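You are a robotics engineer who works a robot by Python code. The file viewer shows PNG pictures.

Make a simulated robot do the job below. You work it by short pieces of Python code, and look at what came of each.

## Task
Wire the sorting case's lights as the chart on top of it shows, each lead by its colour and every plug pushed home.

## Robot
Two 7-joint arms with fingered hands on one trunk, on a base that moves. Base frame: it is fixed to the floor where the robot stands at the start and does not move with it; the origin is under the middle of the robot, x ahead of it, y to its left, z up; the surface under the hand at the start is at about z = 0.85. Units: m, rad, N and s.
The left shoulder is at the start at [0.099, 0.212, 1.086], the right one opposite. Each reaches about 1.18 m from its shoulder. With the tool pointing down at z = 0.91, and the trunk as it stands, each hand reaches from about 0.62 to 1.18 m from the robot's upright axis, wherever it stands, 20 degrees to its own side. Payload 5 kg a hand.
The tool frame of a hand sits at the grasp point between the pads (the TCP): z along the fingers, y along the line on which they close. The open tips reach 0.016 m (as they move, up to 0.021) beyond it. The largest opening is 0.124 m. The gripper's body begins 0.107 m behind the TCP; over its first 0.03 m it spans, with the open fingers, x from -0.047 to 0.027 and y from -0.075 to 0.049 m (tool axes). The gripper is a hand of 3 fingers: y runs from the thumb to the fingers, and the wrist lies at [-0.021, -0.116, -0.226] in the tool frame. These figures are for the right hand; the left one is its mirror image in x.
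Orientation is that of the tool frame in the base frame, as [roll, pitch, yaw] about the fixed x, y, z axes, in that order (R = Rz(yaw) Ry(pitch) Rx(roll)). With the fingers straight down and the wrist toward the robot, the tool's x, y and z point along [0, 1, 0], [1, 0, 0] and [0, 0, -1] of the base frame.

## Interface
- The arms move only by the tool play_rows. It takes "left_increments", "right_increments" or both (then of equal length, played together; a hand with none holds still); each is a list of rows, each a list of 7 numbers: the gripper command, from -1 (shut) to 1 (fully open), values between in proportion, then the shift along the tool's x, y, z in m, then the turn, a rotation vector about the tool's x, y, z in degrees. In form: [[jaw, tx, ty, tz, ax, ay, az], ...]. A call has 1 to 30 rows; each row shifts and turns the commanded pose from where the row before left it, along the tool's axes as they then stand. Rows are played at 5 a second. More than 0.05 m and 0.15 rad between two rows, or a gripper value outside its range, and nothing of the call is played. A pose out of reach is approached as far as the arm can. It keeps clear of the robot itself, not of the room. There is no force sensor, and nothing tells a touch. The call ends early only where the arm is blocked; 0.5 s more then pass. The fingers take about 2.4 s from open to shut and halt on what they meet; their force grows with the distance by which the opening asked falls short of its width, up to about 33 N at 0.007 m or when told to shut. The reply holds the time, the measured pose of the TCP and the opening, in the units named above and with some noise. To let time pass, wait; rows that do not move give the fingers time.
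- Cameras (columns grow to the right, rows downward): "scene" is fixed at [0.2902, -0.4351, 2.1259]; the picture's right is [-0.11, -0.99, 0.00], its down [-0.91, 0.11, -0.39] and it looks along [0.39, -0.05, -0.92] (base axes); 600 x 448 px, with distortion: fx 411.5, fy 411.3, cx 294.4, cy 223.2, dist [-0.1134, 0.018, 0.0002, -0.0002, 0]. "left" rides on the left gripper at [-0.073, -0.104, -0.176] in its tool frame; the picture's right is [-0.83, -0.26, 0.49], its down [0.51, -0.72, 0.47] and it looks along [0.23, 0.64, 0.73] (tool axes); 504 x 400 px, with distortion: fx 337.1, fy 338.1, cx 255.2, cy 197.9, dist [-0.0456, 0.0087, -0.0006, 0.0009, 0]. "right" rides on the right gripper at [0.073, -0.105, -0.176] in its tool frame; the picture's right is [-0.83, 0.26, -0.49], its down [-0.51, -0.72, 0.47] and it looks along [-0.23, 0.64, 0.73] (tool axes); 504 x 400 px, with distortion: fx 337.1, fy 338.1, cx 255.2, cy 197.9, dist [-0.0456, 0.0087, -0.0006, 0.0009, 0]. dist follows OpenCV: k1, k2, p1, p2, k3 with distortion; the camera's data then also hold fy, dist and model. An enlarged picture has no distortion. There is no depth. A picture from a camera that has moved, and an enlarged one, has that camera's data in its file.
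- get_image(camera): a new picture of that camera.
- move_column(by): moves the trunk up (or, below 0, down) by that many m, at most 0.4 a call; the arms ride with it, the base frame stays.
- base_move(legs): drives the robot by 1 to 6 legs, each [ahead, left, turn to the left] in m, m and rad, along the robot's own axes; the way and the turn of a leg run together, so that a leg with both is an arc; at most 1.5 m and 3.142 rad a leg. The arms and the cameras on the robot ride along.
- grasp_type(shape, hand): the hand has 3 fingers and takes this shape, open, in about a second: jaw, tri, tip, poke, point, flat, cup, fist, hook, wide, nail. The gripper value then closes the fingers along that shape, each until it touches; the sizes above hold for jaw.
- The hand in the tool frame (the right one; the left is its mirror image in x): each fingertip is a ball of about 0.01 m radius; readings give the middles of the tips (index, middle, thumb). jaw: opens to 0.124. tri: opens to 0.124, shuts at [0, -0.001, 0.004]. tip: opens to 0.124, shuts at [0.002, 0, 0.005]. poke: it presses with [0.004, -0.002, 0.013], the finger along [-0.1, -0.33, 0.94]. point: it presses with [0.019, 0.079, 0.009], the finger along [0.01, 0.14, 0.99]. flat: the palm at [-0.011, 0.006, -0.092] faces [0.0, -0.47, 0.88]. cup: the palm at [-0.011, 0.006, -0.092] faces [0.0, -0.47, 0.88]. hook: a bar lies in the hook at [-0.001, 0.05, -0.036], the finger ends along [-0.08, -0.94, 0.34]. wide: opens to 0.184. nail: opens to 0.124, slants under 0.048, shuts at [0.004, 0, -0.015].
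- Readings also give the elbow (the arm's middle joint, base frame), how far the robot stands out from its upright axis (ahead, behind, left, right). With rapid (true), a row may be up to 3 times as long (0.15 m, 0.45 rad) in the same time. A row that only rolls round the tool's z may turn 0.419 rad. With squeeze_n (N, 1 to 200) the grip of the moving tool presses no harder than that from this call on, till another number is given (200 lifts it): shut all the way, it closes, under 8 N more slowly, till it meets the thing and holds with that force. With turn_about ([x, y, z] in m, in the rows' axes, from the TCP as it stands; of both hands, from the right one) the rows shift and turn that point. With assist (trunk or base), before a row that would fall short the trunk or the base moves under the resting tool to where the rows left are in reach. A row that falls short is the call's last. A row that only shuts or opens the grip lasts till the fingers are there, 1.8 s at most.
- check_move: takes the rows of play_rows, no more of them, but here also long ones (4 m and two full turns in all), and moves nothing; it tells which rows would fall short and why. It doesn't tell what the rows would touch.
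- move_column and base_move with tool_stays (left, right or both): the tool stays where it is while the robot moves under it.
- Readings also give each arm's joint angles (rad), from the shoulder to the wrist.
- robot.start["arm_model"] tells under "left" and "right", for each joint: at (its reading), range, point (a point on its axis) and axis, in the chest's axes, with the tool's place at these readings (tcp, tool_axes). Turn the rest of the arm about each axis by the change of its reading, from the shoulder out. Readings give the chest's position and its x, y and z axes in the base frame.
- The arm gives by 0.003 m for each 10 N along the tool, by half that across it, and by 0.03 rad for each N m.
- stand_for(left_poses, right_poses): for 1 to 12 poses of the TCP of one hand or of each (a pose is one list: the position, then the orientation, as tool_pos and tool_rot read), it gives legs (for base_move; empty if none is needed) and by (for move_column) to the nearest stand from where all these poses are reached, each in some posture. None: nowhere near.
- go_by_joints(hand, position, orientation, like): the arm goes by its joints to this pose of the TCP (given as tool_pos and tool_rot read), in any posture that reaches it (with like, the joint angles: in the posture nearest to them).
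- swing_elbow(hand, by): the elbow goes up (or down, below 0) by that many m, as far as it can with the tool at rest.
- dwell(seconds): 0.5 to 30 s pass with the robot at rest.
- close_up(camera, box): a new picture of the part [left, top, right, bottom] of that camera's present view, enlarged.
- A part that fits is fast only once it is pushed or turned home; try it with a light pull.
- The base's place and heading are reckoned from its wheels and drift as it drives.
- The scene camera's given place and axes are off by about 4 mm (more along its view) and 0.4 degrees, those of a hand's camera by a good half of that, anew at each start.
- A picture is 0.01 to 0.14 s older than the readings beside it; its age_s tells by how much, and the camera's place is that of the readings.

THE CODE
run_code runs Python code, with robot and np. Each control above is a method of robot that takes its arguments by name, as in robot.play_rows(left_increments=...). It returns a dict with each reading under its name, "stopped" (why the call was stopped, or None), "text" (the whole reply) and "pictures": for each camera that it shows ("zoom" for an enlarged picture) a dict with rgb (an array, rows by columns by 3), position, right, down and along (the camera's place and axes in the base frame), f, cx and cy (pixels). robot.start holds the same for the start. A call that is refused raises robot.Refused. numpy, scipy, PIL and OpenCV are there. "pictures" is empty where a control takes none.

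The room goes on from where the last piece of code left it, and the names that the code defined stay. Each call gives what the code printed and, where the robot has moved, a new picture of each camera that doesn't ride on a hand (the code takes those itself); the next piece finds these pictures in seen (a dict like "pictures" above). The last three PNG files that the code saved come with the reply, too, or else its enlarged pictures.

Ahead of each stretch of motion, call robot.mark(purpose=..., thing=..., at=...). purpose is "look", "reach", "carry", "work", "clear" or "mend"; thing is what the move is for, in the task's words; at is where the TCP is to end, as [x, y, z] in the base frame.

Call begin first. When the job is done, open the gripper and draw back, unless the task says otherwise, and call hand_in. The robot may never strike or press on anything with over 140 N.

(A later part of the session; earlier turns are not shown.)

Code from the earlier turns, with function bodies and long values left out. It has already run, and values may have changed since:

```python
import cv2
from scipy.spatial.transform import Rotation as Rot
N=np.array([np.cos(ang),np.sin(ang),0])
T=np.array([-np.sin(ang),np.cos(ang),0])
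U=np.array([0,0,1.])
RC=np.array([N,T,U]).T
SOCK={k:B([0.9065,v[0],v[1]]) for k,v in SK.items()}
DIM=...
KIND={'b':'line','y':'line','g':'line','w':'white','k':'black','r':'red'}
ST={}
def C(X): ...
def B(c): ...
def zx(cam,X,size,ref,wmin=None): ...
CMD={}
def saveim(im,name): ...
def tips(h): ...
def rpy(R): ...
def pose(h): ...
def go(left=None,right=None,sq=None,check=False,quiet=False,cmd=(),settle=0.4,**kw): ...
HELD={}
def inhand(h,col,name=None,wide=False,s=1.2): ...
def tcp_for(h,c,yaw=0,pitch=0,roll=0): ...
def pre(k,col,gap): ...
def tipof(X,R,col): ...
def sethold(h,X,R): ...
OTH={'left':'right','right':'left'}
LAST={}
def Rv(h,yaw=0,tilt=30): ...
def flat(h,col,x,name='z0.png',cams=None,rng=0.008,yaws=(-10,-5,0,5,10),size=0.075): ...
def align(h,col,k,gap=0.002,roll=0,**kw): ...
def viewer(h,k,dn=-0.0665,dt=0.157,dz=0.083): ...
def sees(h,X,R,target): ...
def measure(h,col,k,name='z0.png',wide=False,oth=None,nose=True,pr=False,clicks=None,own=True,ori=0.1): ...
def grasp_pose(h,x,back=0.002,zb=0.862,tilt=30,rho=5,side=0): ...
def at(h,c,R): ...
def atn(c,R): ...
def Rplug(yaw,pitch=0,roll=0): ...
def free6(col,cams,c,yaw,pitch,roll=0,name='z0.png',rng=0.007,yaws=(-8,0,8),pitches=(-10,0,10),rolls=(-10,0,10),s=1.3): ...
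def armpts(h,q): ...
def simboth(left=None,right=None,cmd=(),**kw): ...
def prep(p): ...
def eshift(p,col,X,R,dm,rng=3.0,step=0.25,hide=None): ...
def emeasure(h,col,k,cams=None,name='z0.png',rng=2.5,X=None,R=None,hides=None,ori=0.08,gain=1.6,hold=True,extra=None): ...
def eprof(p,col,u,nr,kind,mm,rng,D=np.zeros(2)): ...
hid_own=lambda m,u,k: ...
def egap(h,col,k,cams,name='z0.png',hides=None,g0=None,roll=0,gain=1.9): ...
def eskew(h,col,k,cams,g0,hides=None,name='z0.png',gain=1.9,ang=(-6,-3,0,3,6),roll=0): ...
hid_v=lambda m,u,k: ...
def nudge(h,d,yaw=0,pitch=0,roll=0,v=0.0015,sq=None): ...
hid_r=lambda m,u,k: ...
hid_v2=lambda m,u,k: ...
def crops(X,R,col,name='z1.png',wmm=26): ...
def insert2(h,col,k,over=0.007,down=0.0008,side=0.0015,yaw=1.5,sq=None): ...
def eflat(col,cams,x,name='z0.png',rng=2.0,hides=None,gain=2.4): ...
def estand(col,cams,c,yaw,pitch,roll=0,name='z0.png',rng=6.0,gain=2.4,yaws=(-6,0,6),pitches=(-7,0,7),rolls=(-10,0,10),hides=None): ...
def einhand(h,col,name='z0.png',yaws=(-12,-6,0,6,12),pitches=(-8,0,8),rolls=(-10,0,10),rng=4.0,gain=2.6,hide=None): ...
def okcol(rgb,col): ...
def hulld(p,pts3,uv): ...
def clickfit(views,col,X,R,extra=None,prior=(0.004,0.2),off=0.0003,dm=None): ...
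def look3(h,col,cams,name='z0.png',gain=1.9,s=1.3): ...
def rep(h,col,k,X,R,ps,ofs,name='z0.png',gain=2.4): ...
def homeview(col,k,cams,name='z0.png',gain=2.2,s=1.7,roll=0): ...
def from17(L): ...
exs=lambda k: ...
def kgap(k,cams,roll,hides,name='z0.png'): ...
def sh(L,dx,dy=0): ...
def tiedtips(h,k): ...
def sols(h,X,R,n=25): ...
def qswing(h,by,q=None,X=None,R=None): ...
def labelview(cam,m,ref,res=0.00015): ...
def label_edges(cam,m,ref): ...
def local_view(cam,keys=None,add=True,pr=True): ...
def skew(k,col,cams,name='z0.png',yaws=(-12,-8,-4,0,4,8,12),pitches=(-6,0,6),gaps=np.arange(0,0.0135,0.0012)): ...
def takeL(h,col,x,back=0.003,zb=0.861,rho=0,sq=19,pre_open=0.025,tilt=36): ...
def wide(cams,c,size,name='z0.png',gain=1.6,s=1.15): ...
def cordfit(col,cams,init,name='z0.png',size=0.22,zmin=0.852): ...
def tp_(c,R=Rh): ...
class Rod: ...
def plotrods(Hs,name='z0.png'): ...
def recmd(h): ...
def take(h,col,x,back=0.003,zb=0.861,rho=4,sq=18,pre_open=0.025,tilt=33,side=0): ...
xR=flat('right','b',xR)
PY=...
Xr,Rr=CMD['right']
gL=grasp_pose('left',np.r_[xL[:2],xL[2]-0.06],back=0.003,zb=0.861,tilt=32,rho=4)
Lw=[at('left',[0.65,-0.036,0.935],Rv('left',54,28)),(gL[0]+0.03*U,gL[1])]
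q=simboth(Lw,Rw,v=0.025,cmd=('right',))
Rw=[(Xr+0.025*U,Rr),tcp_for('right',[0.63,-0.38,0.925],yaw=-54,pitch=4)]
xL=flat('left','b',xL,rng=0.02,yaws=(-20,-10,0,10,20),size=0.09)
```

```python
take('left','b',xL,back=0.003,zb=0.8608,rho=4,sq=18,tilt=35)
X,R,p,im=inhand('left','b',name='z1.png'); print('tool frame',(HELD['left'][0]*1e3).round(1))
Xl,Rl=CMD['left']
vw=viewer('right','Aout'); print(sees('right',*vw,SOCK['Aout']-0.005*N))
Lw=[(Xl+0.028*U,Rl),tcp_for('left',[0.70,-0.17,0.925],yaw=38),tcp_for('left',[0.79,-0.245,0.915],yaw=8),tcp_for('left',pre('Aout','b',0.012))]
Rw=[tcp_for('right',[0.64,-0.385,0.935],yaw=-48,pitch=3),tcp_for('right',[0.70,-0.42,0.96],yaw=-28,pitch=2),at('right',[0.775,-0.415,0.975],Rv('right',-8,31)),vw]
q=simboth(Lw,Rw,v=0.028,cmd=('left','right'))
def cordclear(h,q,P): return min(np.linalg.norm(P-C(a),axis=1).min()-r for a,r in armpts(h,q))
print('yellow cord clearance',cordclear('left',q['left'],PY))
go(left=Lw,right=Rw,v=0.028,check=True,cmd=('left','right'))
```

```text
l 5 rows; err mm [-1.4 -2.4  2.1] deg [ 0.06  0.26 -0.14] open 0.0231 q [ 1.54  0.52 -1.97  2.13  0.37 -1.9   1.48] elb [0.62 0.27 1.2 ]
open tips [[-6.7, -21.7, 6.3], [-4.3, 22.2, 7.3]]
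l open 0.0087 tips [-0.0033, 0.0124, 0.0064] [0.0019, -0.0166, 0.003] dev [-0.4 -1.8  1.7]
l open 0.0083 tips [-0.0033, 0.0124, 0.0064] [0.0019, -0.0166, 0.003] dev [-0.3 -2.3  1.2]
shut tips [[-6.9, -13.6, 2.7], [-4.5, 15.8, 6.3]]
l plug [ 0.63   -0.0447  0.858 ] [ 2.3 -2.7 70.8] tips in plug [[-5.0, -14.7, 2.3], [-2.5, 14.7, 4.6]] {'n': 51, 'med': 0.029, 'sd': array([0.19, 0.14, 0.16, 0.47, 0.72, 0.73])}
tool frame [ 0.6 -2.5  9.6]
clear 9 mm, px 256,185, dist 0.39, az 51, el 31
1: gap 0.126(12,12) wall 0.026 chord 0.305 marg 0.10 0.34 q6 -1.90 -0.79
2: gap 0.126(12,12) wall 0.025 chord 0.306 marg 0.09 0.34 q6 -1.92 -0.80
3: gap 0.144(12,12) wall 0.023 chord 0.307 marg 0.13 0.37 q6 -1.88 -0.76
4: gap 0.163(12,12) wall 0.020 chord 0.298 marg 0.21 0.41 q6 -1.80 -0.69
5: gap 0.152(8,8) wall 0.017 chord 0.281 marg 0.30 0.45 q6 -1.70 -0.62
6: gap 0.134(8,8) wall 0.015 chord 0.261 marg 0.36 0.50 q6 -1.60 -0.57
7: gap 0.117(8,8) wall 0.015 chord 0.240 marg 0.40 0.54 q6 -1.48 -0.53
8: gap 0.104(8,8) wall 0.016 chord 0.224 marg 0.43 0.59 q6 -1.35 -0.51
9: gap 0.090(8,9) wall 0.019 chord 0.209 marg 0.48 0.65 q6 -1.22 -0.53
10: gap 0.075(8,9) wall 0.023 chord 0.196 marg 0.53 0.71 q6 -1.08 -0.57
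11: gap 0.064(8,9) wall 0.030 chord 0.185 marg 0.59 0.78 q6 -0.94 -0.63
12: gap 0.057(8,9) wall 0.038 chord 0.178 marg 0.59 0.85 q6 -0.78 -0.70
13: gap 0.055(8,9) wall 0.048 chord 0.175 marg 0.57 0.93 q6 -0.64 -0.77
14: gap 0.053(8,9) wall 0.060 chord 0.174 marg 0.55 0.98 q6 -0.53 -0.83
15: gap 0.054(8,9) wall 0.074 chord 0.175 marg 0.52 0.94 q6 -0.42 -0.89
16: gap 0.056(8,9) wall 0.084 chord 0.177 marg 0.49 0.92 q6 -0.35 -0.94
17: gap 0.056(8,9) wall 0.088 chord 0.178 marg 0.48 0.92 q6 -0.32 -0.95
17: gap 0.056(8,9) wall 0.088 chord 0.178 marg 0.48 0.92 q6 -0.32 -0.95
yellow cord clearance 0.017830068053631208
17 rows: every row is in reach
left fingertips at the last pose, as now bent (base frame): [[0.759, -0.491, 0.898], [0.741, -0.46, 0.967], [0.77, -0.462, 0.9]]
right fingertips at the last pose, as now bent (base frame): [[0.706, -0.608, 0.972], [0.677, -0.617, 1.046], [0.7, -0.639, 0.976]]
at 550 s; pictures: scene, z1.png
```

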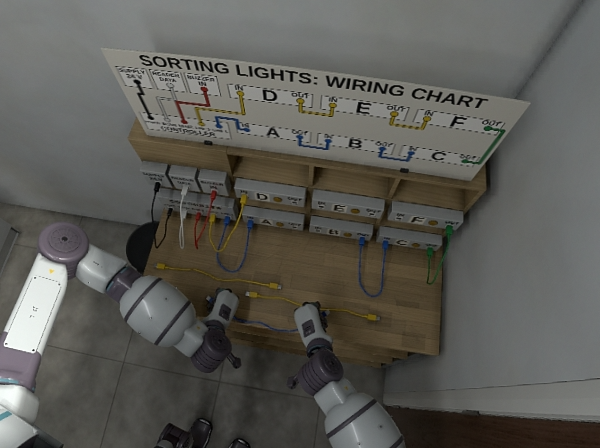

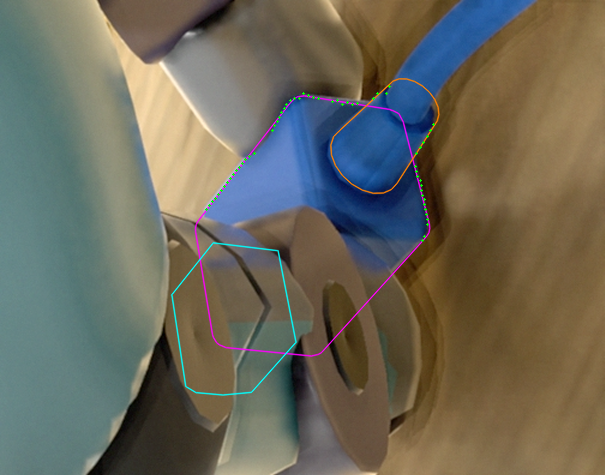

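```python
Rw=[tcp_for('right',[0.645,-0.38,0.935],yaw=-53,pitch=3),tcp_for('right',[0.725,-0.41,0.96],yaw=-36,pitch=2),at('right',[0.79,-0.415,0.975],Rv('right',-12,31)),vw]
q=simboth(Lw,Rw,v=0.028,cmd=('left','right'))
robot.mark(purpose='carry',thing='blue plug to A OUT',at=Lw[-1][0].tolist())
go(left=Lw,right=Rw,v=0.028,cmd=('left','right'),sq=13)
X,R=measure('left','b','Aout',pr=True)
```

```text
1: gap 0.122(12,12) wall 0.027 chord 0.304 marg 0.10 0.33 q6 -1.90 -0.82
2: gap 0.109(12,12) wall 0.031 chord 0.301 marg 0.09 0.34 q6 -1.92 -0.88
3: gap 0.119(12,12) wall 0.032 chord 0.298 marg 0.13 0.37 q6 -1.88 -0.87
4: gap 0.133(12,12) wall 0.030 chord 0.286 marg 0.21 0.41 q6 -1.80 -0.81
5: gap 0.137(8,8) wall 0.029 chord 0.268 marg 0.30 0.45 q6 -1.70 -0.75
6: gap 0.119(8,8) wall 0.028 chord 0.247 marg 0.36 0.50 q6 -1.60 -0.69
7: gap 0.103(8,8) wall 0.027 chord 0.228 marg 0.40 0.55 q6 -1.48 -0.64
8: gap 0.092(8,8) wall 0.028 chord 0.213 marg 0.43 0.60 q6 -1.35 -0.60
9: gap 0.082(8,8) wall 0.029 chord 0.201 marg 0.48 0.66 q6 -1.22 -0.57
10: gap 0.074(8,8) wall 0.031 chord 0.190 marg 0.53 0.72 q6 -1.08 -0.57
11: gap 0.066(9,9) wall 0.036 chord 0.181 marg 0.59 0.79 q6 -0.94 -0.61
12: gap 0.060(9,9) wall 0.043 chord 0.175 marg 0.59 0.86 q6 -0.78 -0.67
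13: gap 0.057(8,9) wall 0.052 chord 0.174 marg 0.57 0.94 q6 -0.64 -0.74
14: gap 0.054(8,9) wall 0.063 chord 0.173 marg 0.55 1.01 q6 -0.53 -0.81
15: gap 0.054(8,9) wall 0.075 chord 0.175 marg 0.52 0.95 q6 -0.42 -0.89
16: gap 0.056(8,9) wall 0.085 chord 0.177 marg 0.49 0.93 q6 -0.35 -0.94
17: gap 0.056(8,9) wall 0.088 chord 0.178 marg 0.48 0.92 q6 -0.32 -0.96
17: gap 0.056(8,9) wall 0.088 chord 0.178 marg 0.48 0.92 q6 -0.32 -0.96
l 17 rows; err mm [-1.3 -1.2 -0.3] deg [ 0.02 -0.11 -0.1 ] open 0.0071 q [ 1.85  0.45 -2.15  1.55  0.39 -0.3   0.69] elb [0.65 0.24 1.33]
r 17 rows; err mm [ 1.6 -2.1 -0.6] deg [-0.24 -0.02 -0.35] open 0.01 q [ 1.49  0.75 -1.33  1.32  1.95 -0.94 -1.71] elb [ 0.31 -0.61  1.22]
   left tie Eout[-1.1  0.5] Bout[-1.3 -0.2] Cin[-1.9 -0.2] bad [] labels  shift [ 0.5 -0.3 -0.1]
  own [-0.2 -0.3  2. ] tip [-12.5  -0.7  -1.9] 54
   right tie BZR[-1.6  0.3] Din[-1.3  0.3] Aout[-0.7  0.6] Bin[-0.6  0.6] Bout[-0.3  0.6] bad [] labels Br:-0.1 Bb:0.1 Dl:-0.0 Dr:0.0 Dt:-0.0 Db:0.1 shift [-0.4  0.2 -0.5]
  two [-1.7  2.2 -0.9] tip [-12.5  -2.5  -3.3] [71, 45] 81
  nose 1 shift mm [0.5 1.6] score 0.42 0.42
l Aout plug [-0.3  2.8 -1.5] tip-sock [-12.5  -2.9  -3.7] tips [[-5.6, -15.5, 4.7], [-4.9, 16.3, 4.7]] [70, 106] 126 [ 0.1 -0.   0.1  0. ]
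at 554 s; pictures: scene, z0.png
```

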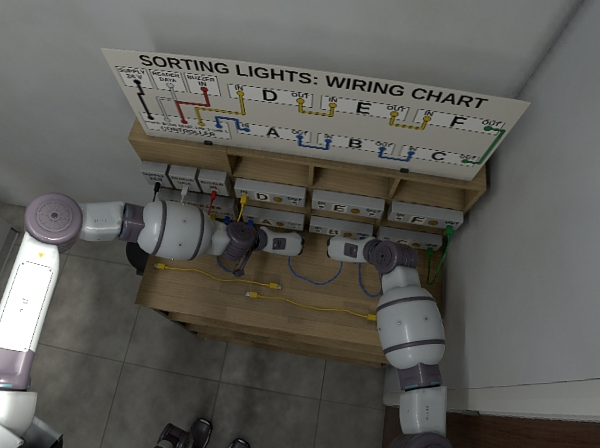

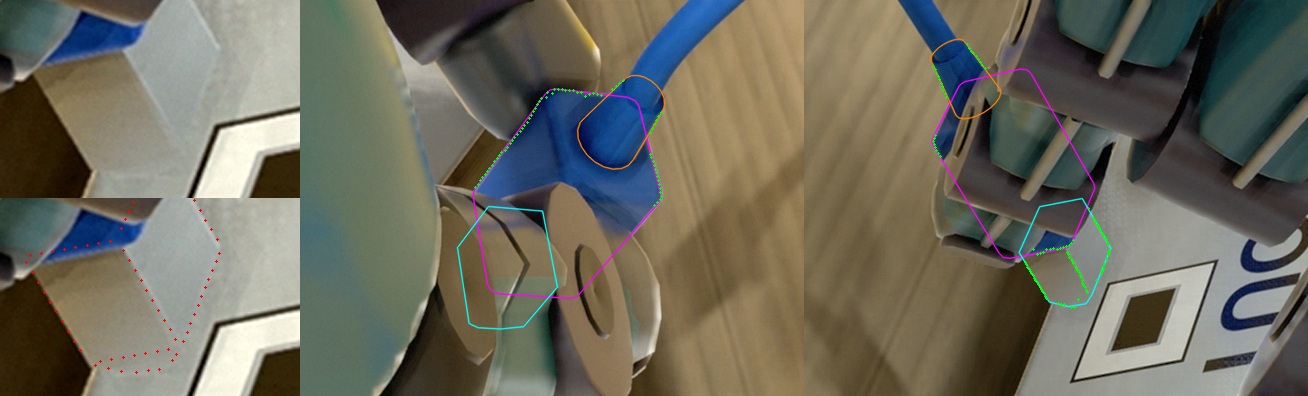

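```python
ok=align('left','b','Aout',gap=0.003,pr=True); print(ok)
```

```text
l 3 rows; err mm [-1.1  2.2  0.5] deg [ 0.26  0.07 -0.  ] open 0.0078 q [ 1.83  0.46 -2.11  1.55  0.34 -0.36  0.69] elb [0.65 0.24 1.32]
   left tie Eout[-2.4  1.5] Bout[-2.1 -0.3] Cin[-3.  -0.4] bad [] labels Br:0.1 Bb:-0.0 Er:-0.0 Eb:0.1 shift [ 1.8 -1.2 -0.9]
  own [ 0.5 -1.1  3.1] tip [-5.6  5.3  2.5] 56
   right tie BZR[-1.5  0.3] Din[-1.3  0.2] Aout[-0.6  0.5] Bin[-0.6  0.5] Bout[-0.2  0.5] bad [] labels Br:-0.1 Bb:0.1 Dl:-0.0 Dr:0.0 Dt:0.0 Db:0.1 shift [-0.5  0.2 -0.3]
  two [-1.3 -0.2  1.4] tip [-2.9  2.3  0.2] [79, 42] 93
  nose 1 shift mm [-0.7  1.2] score 0.53 0.45
l Aout plug [-1.   0.5  0.4] tip-sock [-2.7  1.4 -0.2] tips [[-7.0, -13.2, 4.6], [-5.7, 18.1, 5.7]] [80, 95] 118 [ 0.2 -0.   0.2  0. ]
True
at 555 s; pictures: scene, z0.png
```

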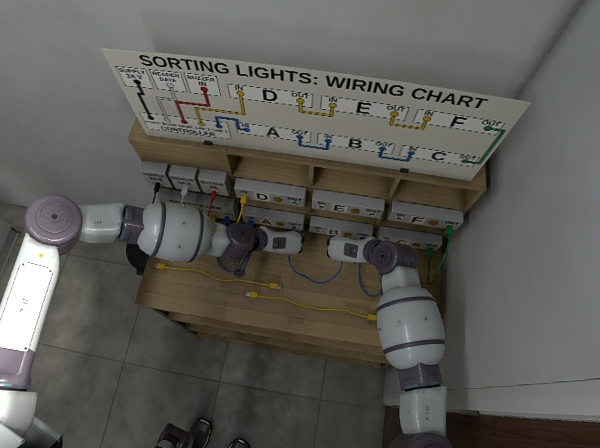

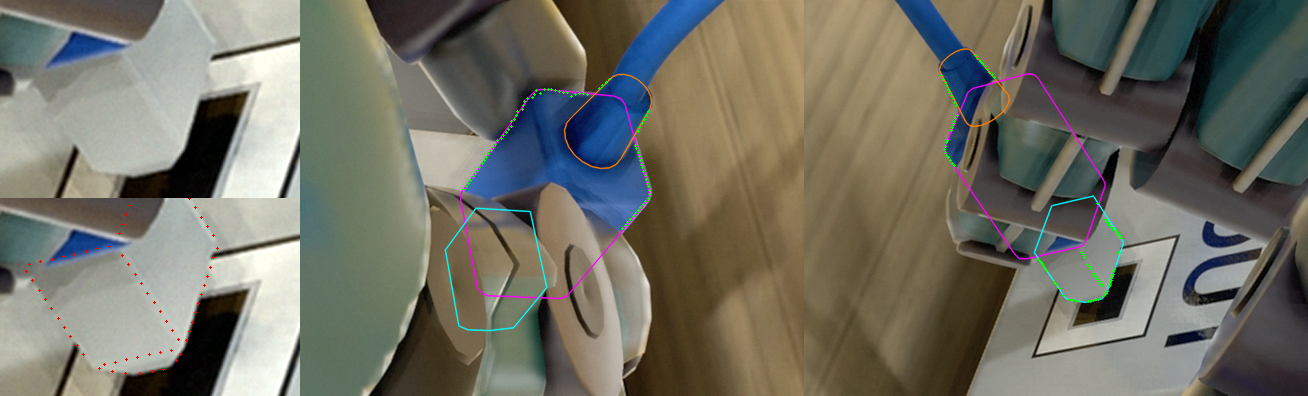

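```python
def push(h,col,k,side,down=0.0016,over=0.0075,sq=19):
    dm=DIM[KIND[col]]; e=(tipof(LAST['X'],LAST['R'],col)-SOCK[k])@RC; X,R=pose(h); X1=X-e[1]*T-e[2]*U; dn=-e[0]
    wp=[(X1+max(dn-0.0012,0.0003)*N,R,None,0.002),(X1+(dn+0.004)*N,R,None,0.0025),(X1+(dn+dm['nl']+0.002)*N-0.7*down*U+0.7*side*T,R,None,0.003),(X1+(dn+dm['nl']+over)*N-down*U+side*T,R,None,0.003)]
    go(**{h:wp},ease=False,sq=sq); return look_in(h,col,k)
def look_in(h,col,k,gaps=np.arange(0,0.008,0.0012),cams=None):
    X,R=skew(k,col,cams or [h,OTH[h]],yaws=(-4,0,4),pitches=(-3,0,3),gaps=gaps)
    print('tips in plug',((np.array([B(t) for t in tips(h)[[0,2]]])-X)@R*1e3).round(1).tolist()); return X,R
X,R=push('left','b','Aout',side=0.0022)
```

```text
l 9 rows; err mm [-2.4 -2.3  0.6] deg [-0.25  0.11 -0.08] open 0.0086 q [ 1.83  0.44 -2.13  1.49  0.37 -0.31  0.67] elb [0.65 0.23 1.32]
[(np.float64(0.37), np.float64(6.0), -4, -3), (np.float64(0.33), np.float64(7.2), -4, -3), (np.float64(0.29), np.float64(7.2), -4, 0), (np.float64(0.18), np.float64(4.8), -4, -3)]
Aout front-sock [-10.62   0.89  -0.21] tip-sock [ 2.3 -1.4 -0.4] [  4.3   1.  -10.2] [77, 66] 100 [-0.1  0.  -0.1 -0.1]
tips in plug [[8.1, -12.2, 5.3], [7.8, 14.7, 5.1]]
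at 558 s; pictures: scene, z0.png
```

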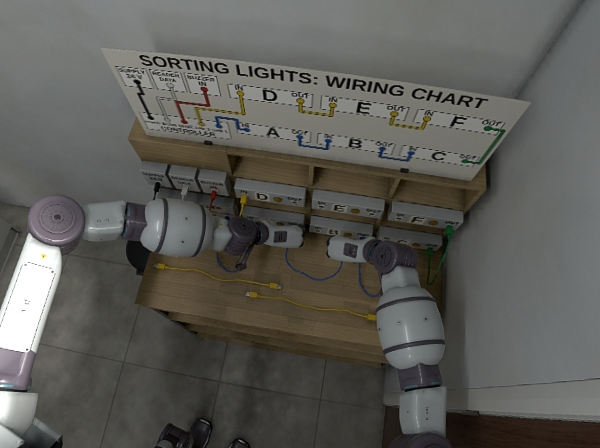

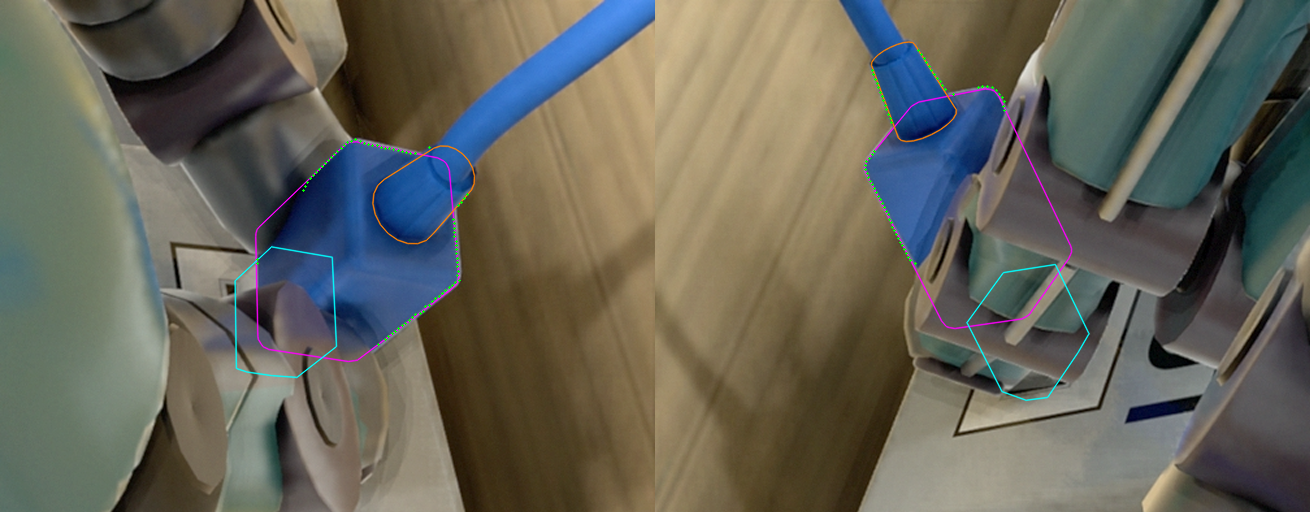

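```python
sethold('left',X,R)
robot.mark(purpose='mend',thing='blue plug at A OUT (caught on the edge: back off, centre again)',at=(pose('left')[0]-0.005*N).tolist())
Xc,Rc=CMD['left']
go(left=[(Xc-0.0085*N-0.0012*T+0.0008*U,Rc)],v=0.003,cmd=('left',),ease=False,sq=13); print(ST['left_fingertips'])
X,R=free6('b',['left','right'],C(pose('left')[0]+pose('left')[1]@HELD['left'][0]),-6,1,3,name='z1.png',rng=0.003,yaws=(-6,0,6),pitches=(-5,0,5),rolls=(-5,0,5))
sethold('left',X,R); print('tip-sock',((tipof(X,R,'b')-SOCK['Aout'])@RC*1e3).round(1),'tips in plug',((np.array([B(t) for t in tips('left')[[0,2]]])-X)@R*1e3).round(1).tolist())
```

```text
l 3 rows; err mm [ 2.  -0.9 -0.6] deg [-0.05 -0.02  0.03] open 0.0066 q [ 1.83  0.45 -2.12  1.51  0.36 -0.33  0.67] elb [0.65 0.24 1.32]
[[-0.0029, 0.0106, 0.0053], [0.0119, -0.0019, -0.0714], [-0.0007, -0.0173, 0.0043]]
b plug [ 0.8798 -0.2552  0.8943] [-4.3  1.   4.3] nose over table mm 39.4 {'n': [95, 74], 'inl': 112, 'off': array([0.1, 0.1, 0. , 0.1])}
tip-sock [-0.8  1.6 -2.1] tips in plug [[6.4, -11.7, 5.2], [9.2, 16.1, 6.5]]
at 559 s; pictures: scene, z1.png
```

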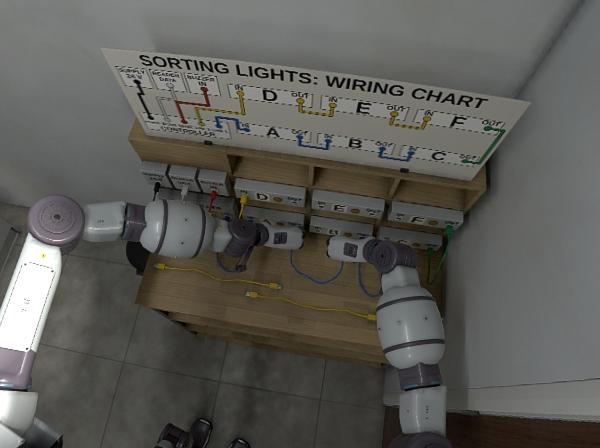

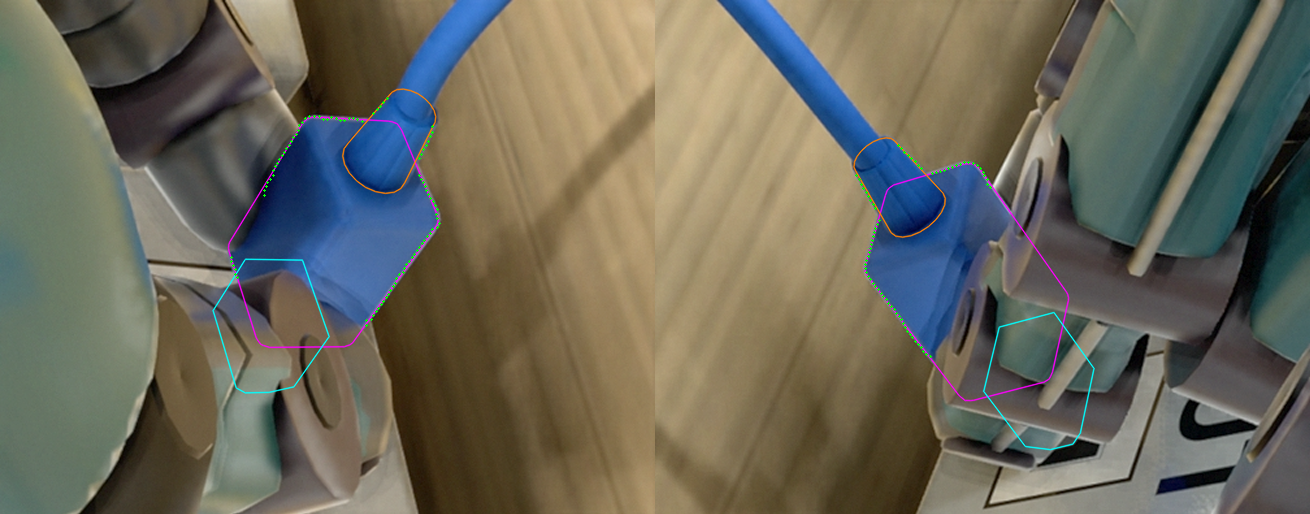

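```python
def shift_to(h,X,R,Xd,Rd,v=0.002,w=0.03,sq=None,gain=1.0):
    Xc,Rc=CMD[h]; D=Rd@R.T; Xt,Rt=pose(h); d=(Xd+D@(Xt-X))-Xt
    go(**{h:[(Xc+gain*d,D@Rc)]},v=v,w=w,cmd=(h,),ease=False,sq=sq)
def held6(h,col,k,name='z1.png'):
    Xt,Rt=pose(h); Rp=Rt@HELD[h][1]; r_=rpy(Rp)
    X,R=free6(col,[h,OTH[h]],C(Xt+Rt@HELD[h][0]),r_[2],r_[1],r_[0],name=name,rng=0.003,yaws=(-4,0,4),pitches=(-4,0,4),rolls=(-4,0,4)); sethold(h,X,R); LAST.update(X=X,R=R)
    print('tip-sock',((tipof(X,R,col)-SOCK[k])@RC*1e3).round(1),'tips in plug',((np.array([B(t) for t in tips(h)[[0,2]]])-X)@R*1e3).round(1).tolist()); return X,R
shift_to('left',X,R,B(pre('Aout','b',0.0012)),RC)
X,R=held6('left','b','Aout')
```

```text
l 4 rows; err mm [ 1.5 -1.5 -0.2] deg [-0.45 -0.07  0.25] open 0.0081 q [ 1.9   0.4  -2.22  1.49  0.43 -0.27  0.62] elb [0.65 0.21 1.35]
b plug [ 0.8807 -0.2545  0.896 ] [ 2.3 -0.4 -4.3] nose over table mm 41.8 {'n': [96, 65], 'inl': 116, 'off': array([-0. ,  0.1,  0. , -0.3])}
tip-sock [ 0.1 -1.6  0.3] tips in plug [[5.2, -12.4, 6.8], [7.5, 15.1, 6.6]]
at 561 s; pictures: scene, z1.png
```

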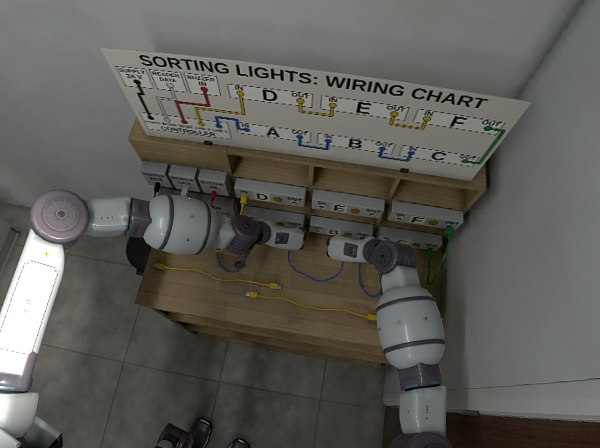

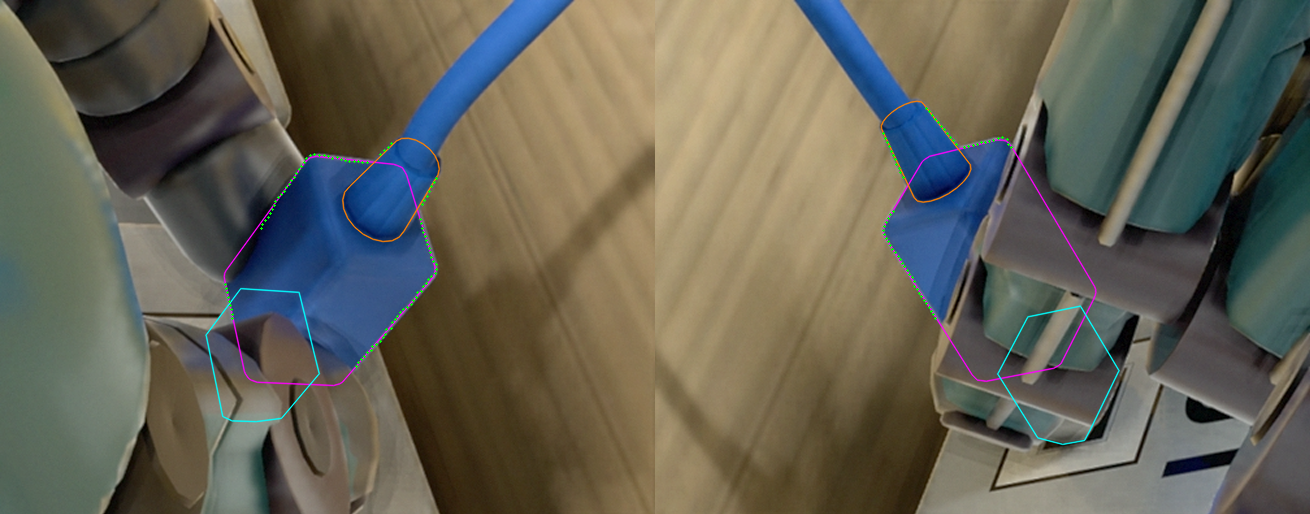

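```python
Xd=B(pre('Aout','b',0.001)); shift_to('left',X,R,Xd,Rplug(-0.5,0,0.8))
X,R=held6('left','b','Aout')
```

```text
l 3 rows; err mm [ 1.6 -1.3 -0.1] deg [-0.16  0.27  0.11] open 0.0069 q [ 1.89  0.41 -2.2   1.51  0.41 -0.33  0.69] elb [0.65 0.21 1.35]
b plug [ 0.8793 -0.2545  0.8967] [ 2.9 -0.1 -1.9] nose over table mm 42.3 {'n': [94, 73], 'inl': 138, 'off': array([-0. ,  0. ,  0.1, -0.6])}
tip-sock [-1.2 -0.5  0.8] tips in plug [[6.2, -12.5, 5.4], [7.6, 16.0, 7.0]]
at 562 s; pictures: scene, z1.png
```

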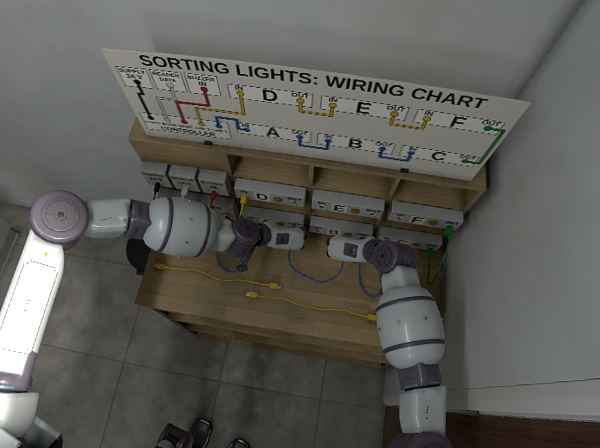

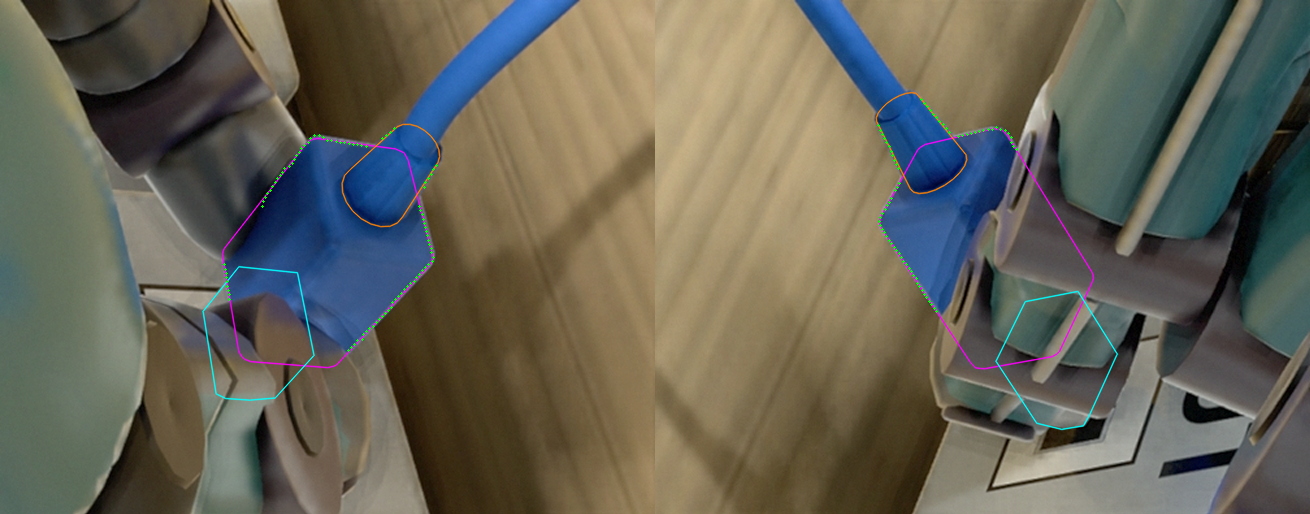

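```python
nudge('left',[0.0012,0.0,-0.0007],yaw=1.2,roll=-1.8,v=0.001)
nudge('left',[0.0075,0.0,-0.0003],v=0.002,sq=15)
X,R=held6('left','b','Aout')
```

```text
l 2 rows; err mm [ 1.3 -2.1 -0.8] deg [-0.3   0.16  0.01] open 0.0069 q [ 1.85  0.44 -2.15  1.51  0.36 -0.35  0.7 ] elb [0.65 0.23 1.33]
l 4 rows; err mm [-1.9 -1.6 -1.3] deg [-0.34  0.21 -0.31] open 0.0081 q [ 1.85  0.43 -2.15  1.5   0.37 -0.33  0.7 ] elb [0.65 0.23 1.33]
b plug [ 0.8819 -0.2521  0.8979] [  1.7   5.  -10.2] nose over table mm 41.6 {'n': [63, 74], 'inl': 112, 'off': array([-0. ,  0.1, -0.1,  0.1])}
tip-sock [ 0.9 -1.8 -0.3] tips in plug [[9.5, -12.1, 3.2], [8.4, 15.7, 4.4]]
at 564 s; pictures: scene, z1.png
```

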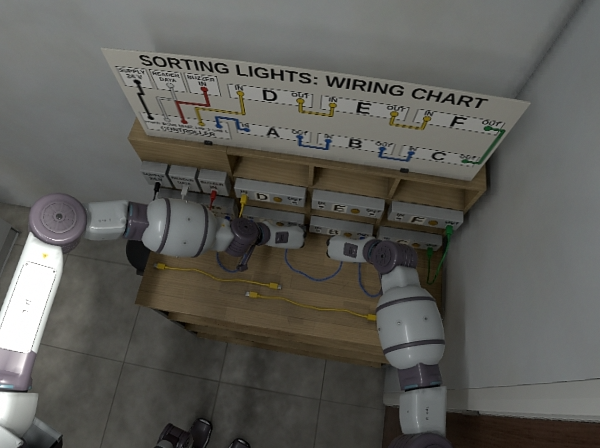

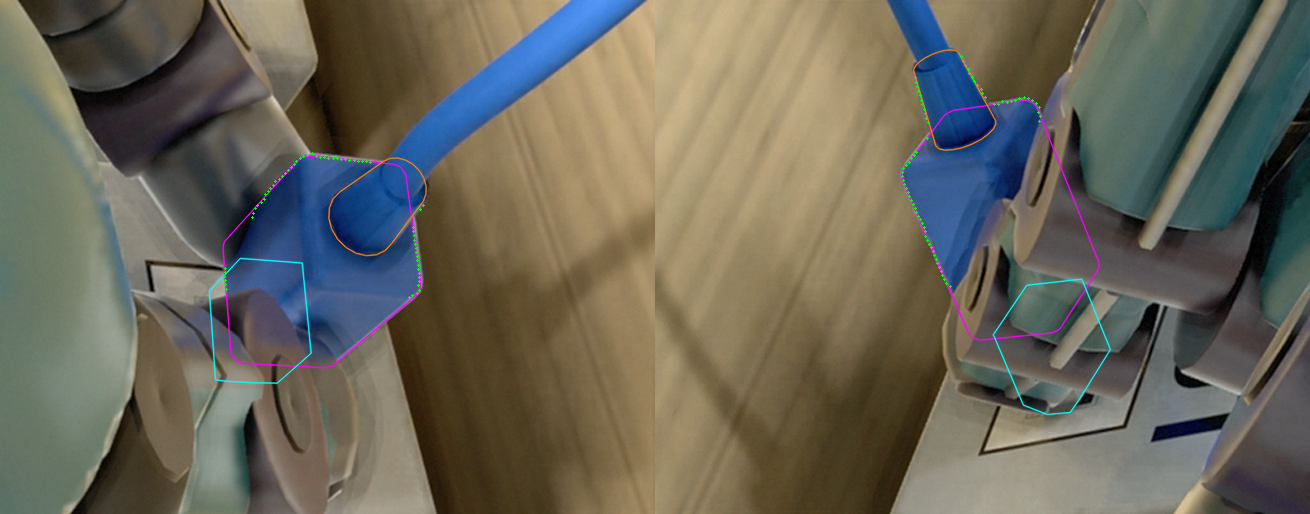

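```python
nudge('left',[-0.0055,0.0006,0.0005],v=0.002,sq=13); print(ST['left_fingertips'])
HELD['left']=(HELD['left'][0],pose('left')[1].T@Rplug(-3,2,1))
X,R=held6('left','b','Aout')
ps=[zx(c,SOCK['Aout']-0.004*N,0.035,local_view(c,pr=True)) for c in('left','right')]
saveim(np.hstack([cv2.resize(np.clip(p['rgb']*2.0,0,255).astype(np.uint8),(655,520)) for p in ps]),'z2.png')
```

```text
l 3 rows; err mm [ 0.7 -2.6 -1.8] deg [-0.36 -0.06 -0.12] open 0.0062 q [ 1.84  0.43 -2.14  1.51  0.36 -0.34  0.7 ] elb [0.65 0.23 1.33]
[[-0.0027, 0.0117, 0.0049], [0.012, -0.0023, -0.0704], [0.0026, -0.0177, 0.0041]]
b plug [ 0.8819 -0.255   0.8956] [ 0.1  1.  -2.2] nose over table mm 41.0 {'n': [95, 81], 'inl': 135, 'off': array([ 0. , -0. ,  0.2, -0.9])}
tip-sock [ 1.4 -1.2 -0.8] tips in plug [[6.0, -13.3, 5.1], [7.8, 16.5, 6.1]]
   left tie Eout[-2.9  0.3] Bout[-2.4 -1.2] Cin[-3.2 -1.2] bad [] labels Bl:-0.0 Br:0.0 Bb:-0.0 shift [ 1.1 -0.1  0.4]
   right tie BZR[1.3 0.3] Din[0.8 0.2] Aout[ 0.4 -0.7] Bin[ 0.2 -0.8] Bout[-0.4 -0.9] bad [] labels Br:-0.1 Bb:0.0 Dl:-0.1 Dr:-0.1 Dt:0.0 Db:0.1 shift [0.9 0.7 0.2]
at 565 s; pictures: scene, z1.png, z2.png
```

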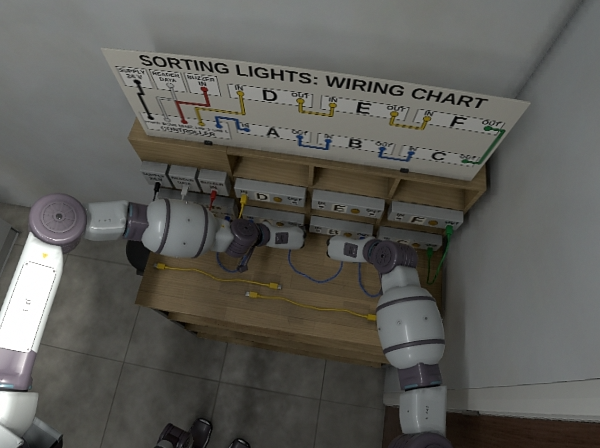

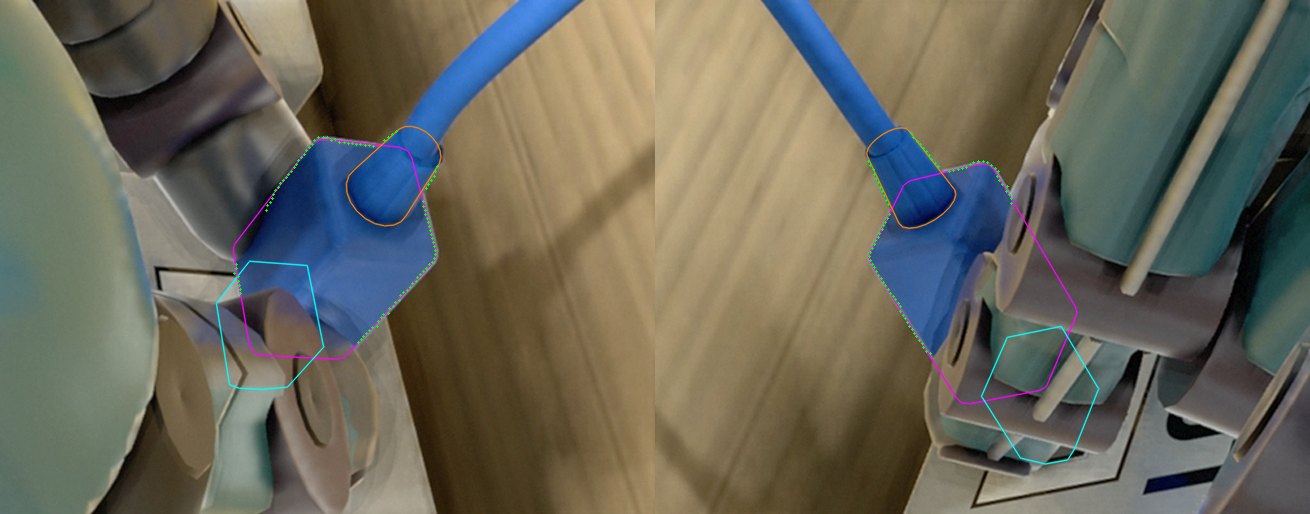

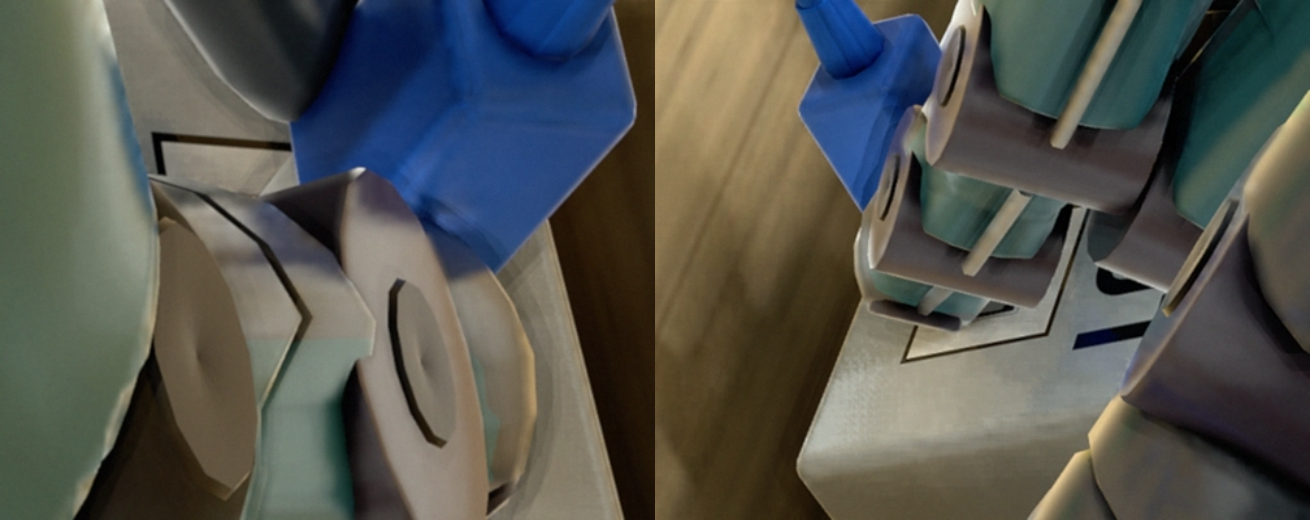

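```python
Xc,Rc=CMD['left']; Xa=pose('left')[0]
go(left=[(Xc+0.0013*T+0.0006*U+0.0004*N,Rc,None,0.001),(Xc+0.0013*T+0.0006*U+0.006*N,Rc,None,0.002)],cmd=('left',),ease=False,sq=15); print('moved',((pose('left')[0]-Xa)@RC*1e3).round(1))
X,R=held6('left','b','Aout')
```

```text
l 5 rows; err mm [-1.  -2.5 -0.3] deg [-0.38  0.09 -0.18] open 0.0074 q [ 1.85  0.43 -2.15  1.5   0.37 -0.33  0.7 ] elb [0.65 0.23 1.33]
moved [4.3 1.4 2.1]
b plug [ 0.8843 -0.2543  0.8976] [ 0.6  4.  -2.1] nose over table mm 41.9 {'n': [92, 80], 'inl': 137, 'off': array([ 0.1,  0.2,  0.2, -0.8])}
tip-sock [ 3.7 -0.4 -0.1] tips in plug [[7.6, -12.6, 5.7], [8.2, 16.6, 6.4]]
at 567 s; pictures: scene, z1.png
```

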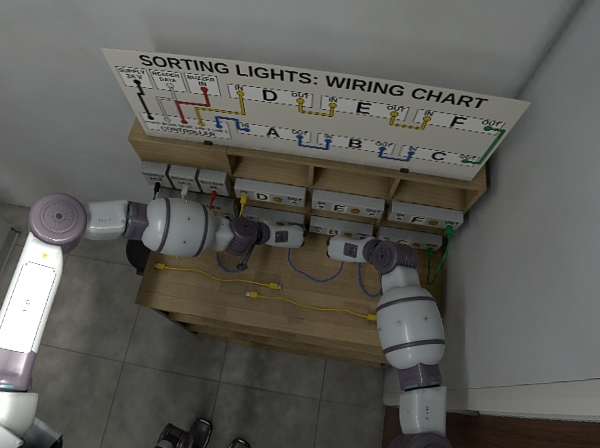

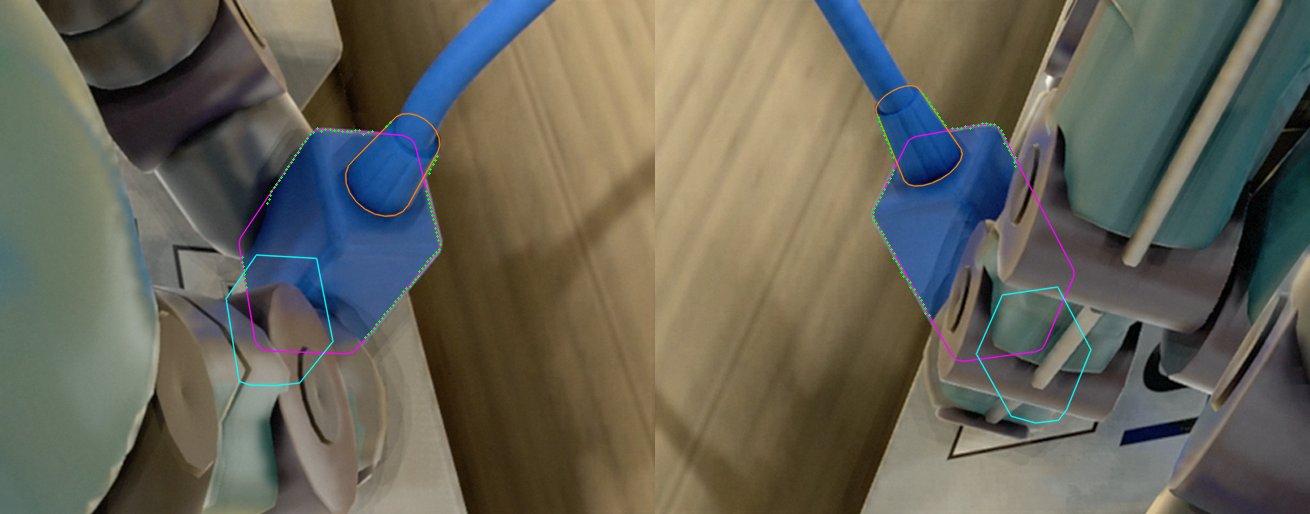

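```python
Xa=pose('left')[0]; nudge('left',[0.004,-0.0004,-0.0018],v=0.0015); print('moved',((pose('left')[0]-Xa)@RC*1e3).round(1))
X,R=held6('left','b','Aout')
```

```text
l 3 rows; err mm [-5.3 -2.   0.3] deg [-0.32  0.19  0.06] open 0.0084 q [ 1.85  0.43 -2.15  1.49  0.38 -0.33  0.69] elb [0.65 0.22 1.33]
moved [-0.3  0.1 -1.2]
b plug [ 0.8846 -0.2544  0.8962] [ 0.6  2.  -3. ] nose over table mm 41.3 {'n': [91, 82], 'inl': 130, 'off': array([-0.1,  0. ,  0.1, -0.7])}
tip-sock [ 4.1 -1.  -0.6] tips in plug [[5.3, -10.9, 4.0], [6.1, 16.6, 5.9]]
at 568 s; pictures: scene, z1.png
```

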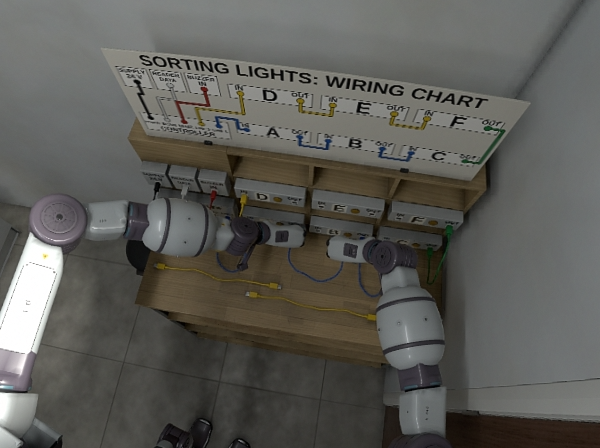

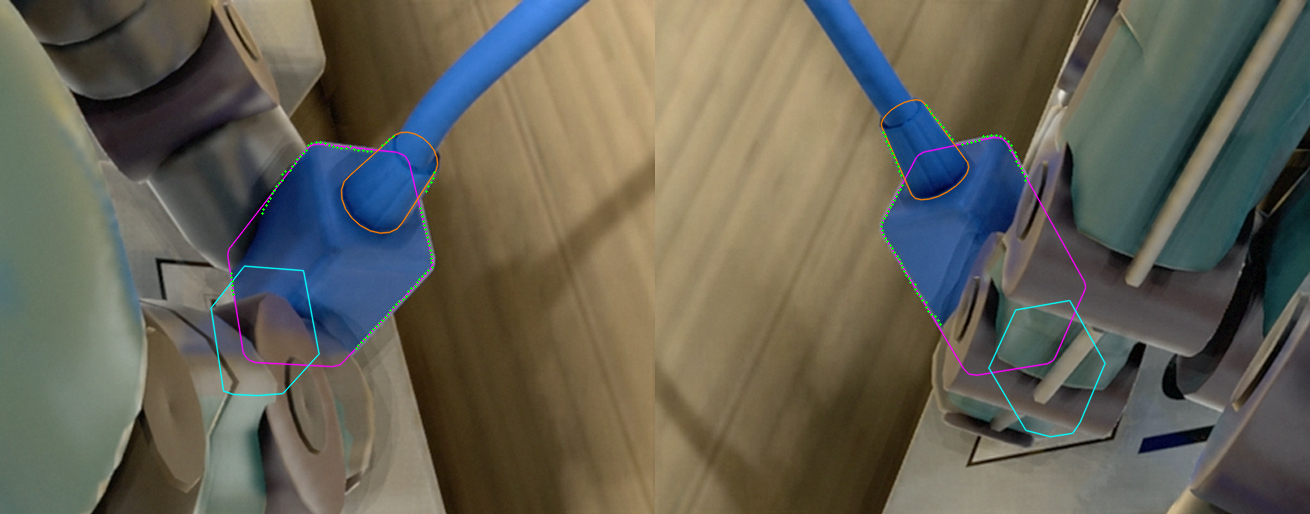

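```python
nudge('left',[0.002,-0.0011,-0.0005],v=0.001,sq=18)
X,R=held6('left','b','Aout'); print((tiedtips('left','Aout')*1e3).round(1).tolist())
```

```text
l 3 rows; err mm [-4.5 -3.8  2. ] deg [-0.39  0.17  0.07] open 0.0082 q [ 1.85  0.42 -2.15  1.48  0.38 -0.32  0.69] elb [0.65 0.22 1.33]
b plug [ 0.8851 -0.2557  0.8963] [-1.6  2.4 -0.4] nose over table mm 41.0 {'n': [92, 84], 'inl': 132, 'off': array([-0.1,  0.1,  0.1, -1. ])}
tip-sock [ 4.6 -1.  -0.7] tips in plug [[9.7, -12.7, 6.1], [9.2, 14.5, 7.8]]
[[-12.2, -12.1, 5.1], [-12.5, 15.1, 6.2]]
at 568 s; pictures: scene, z1.png
```

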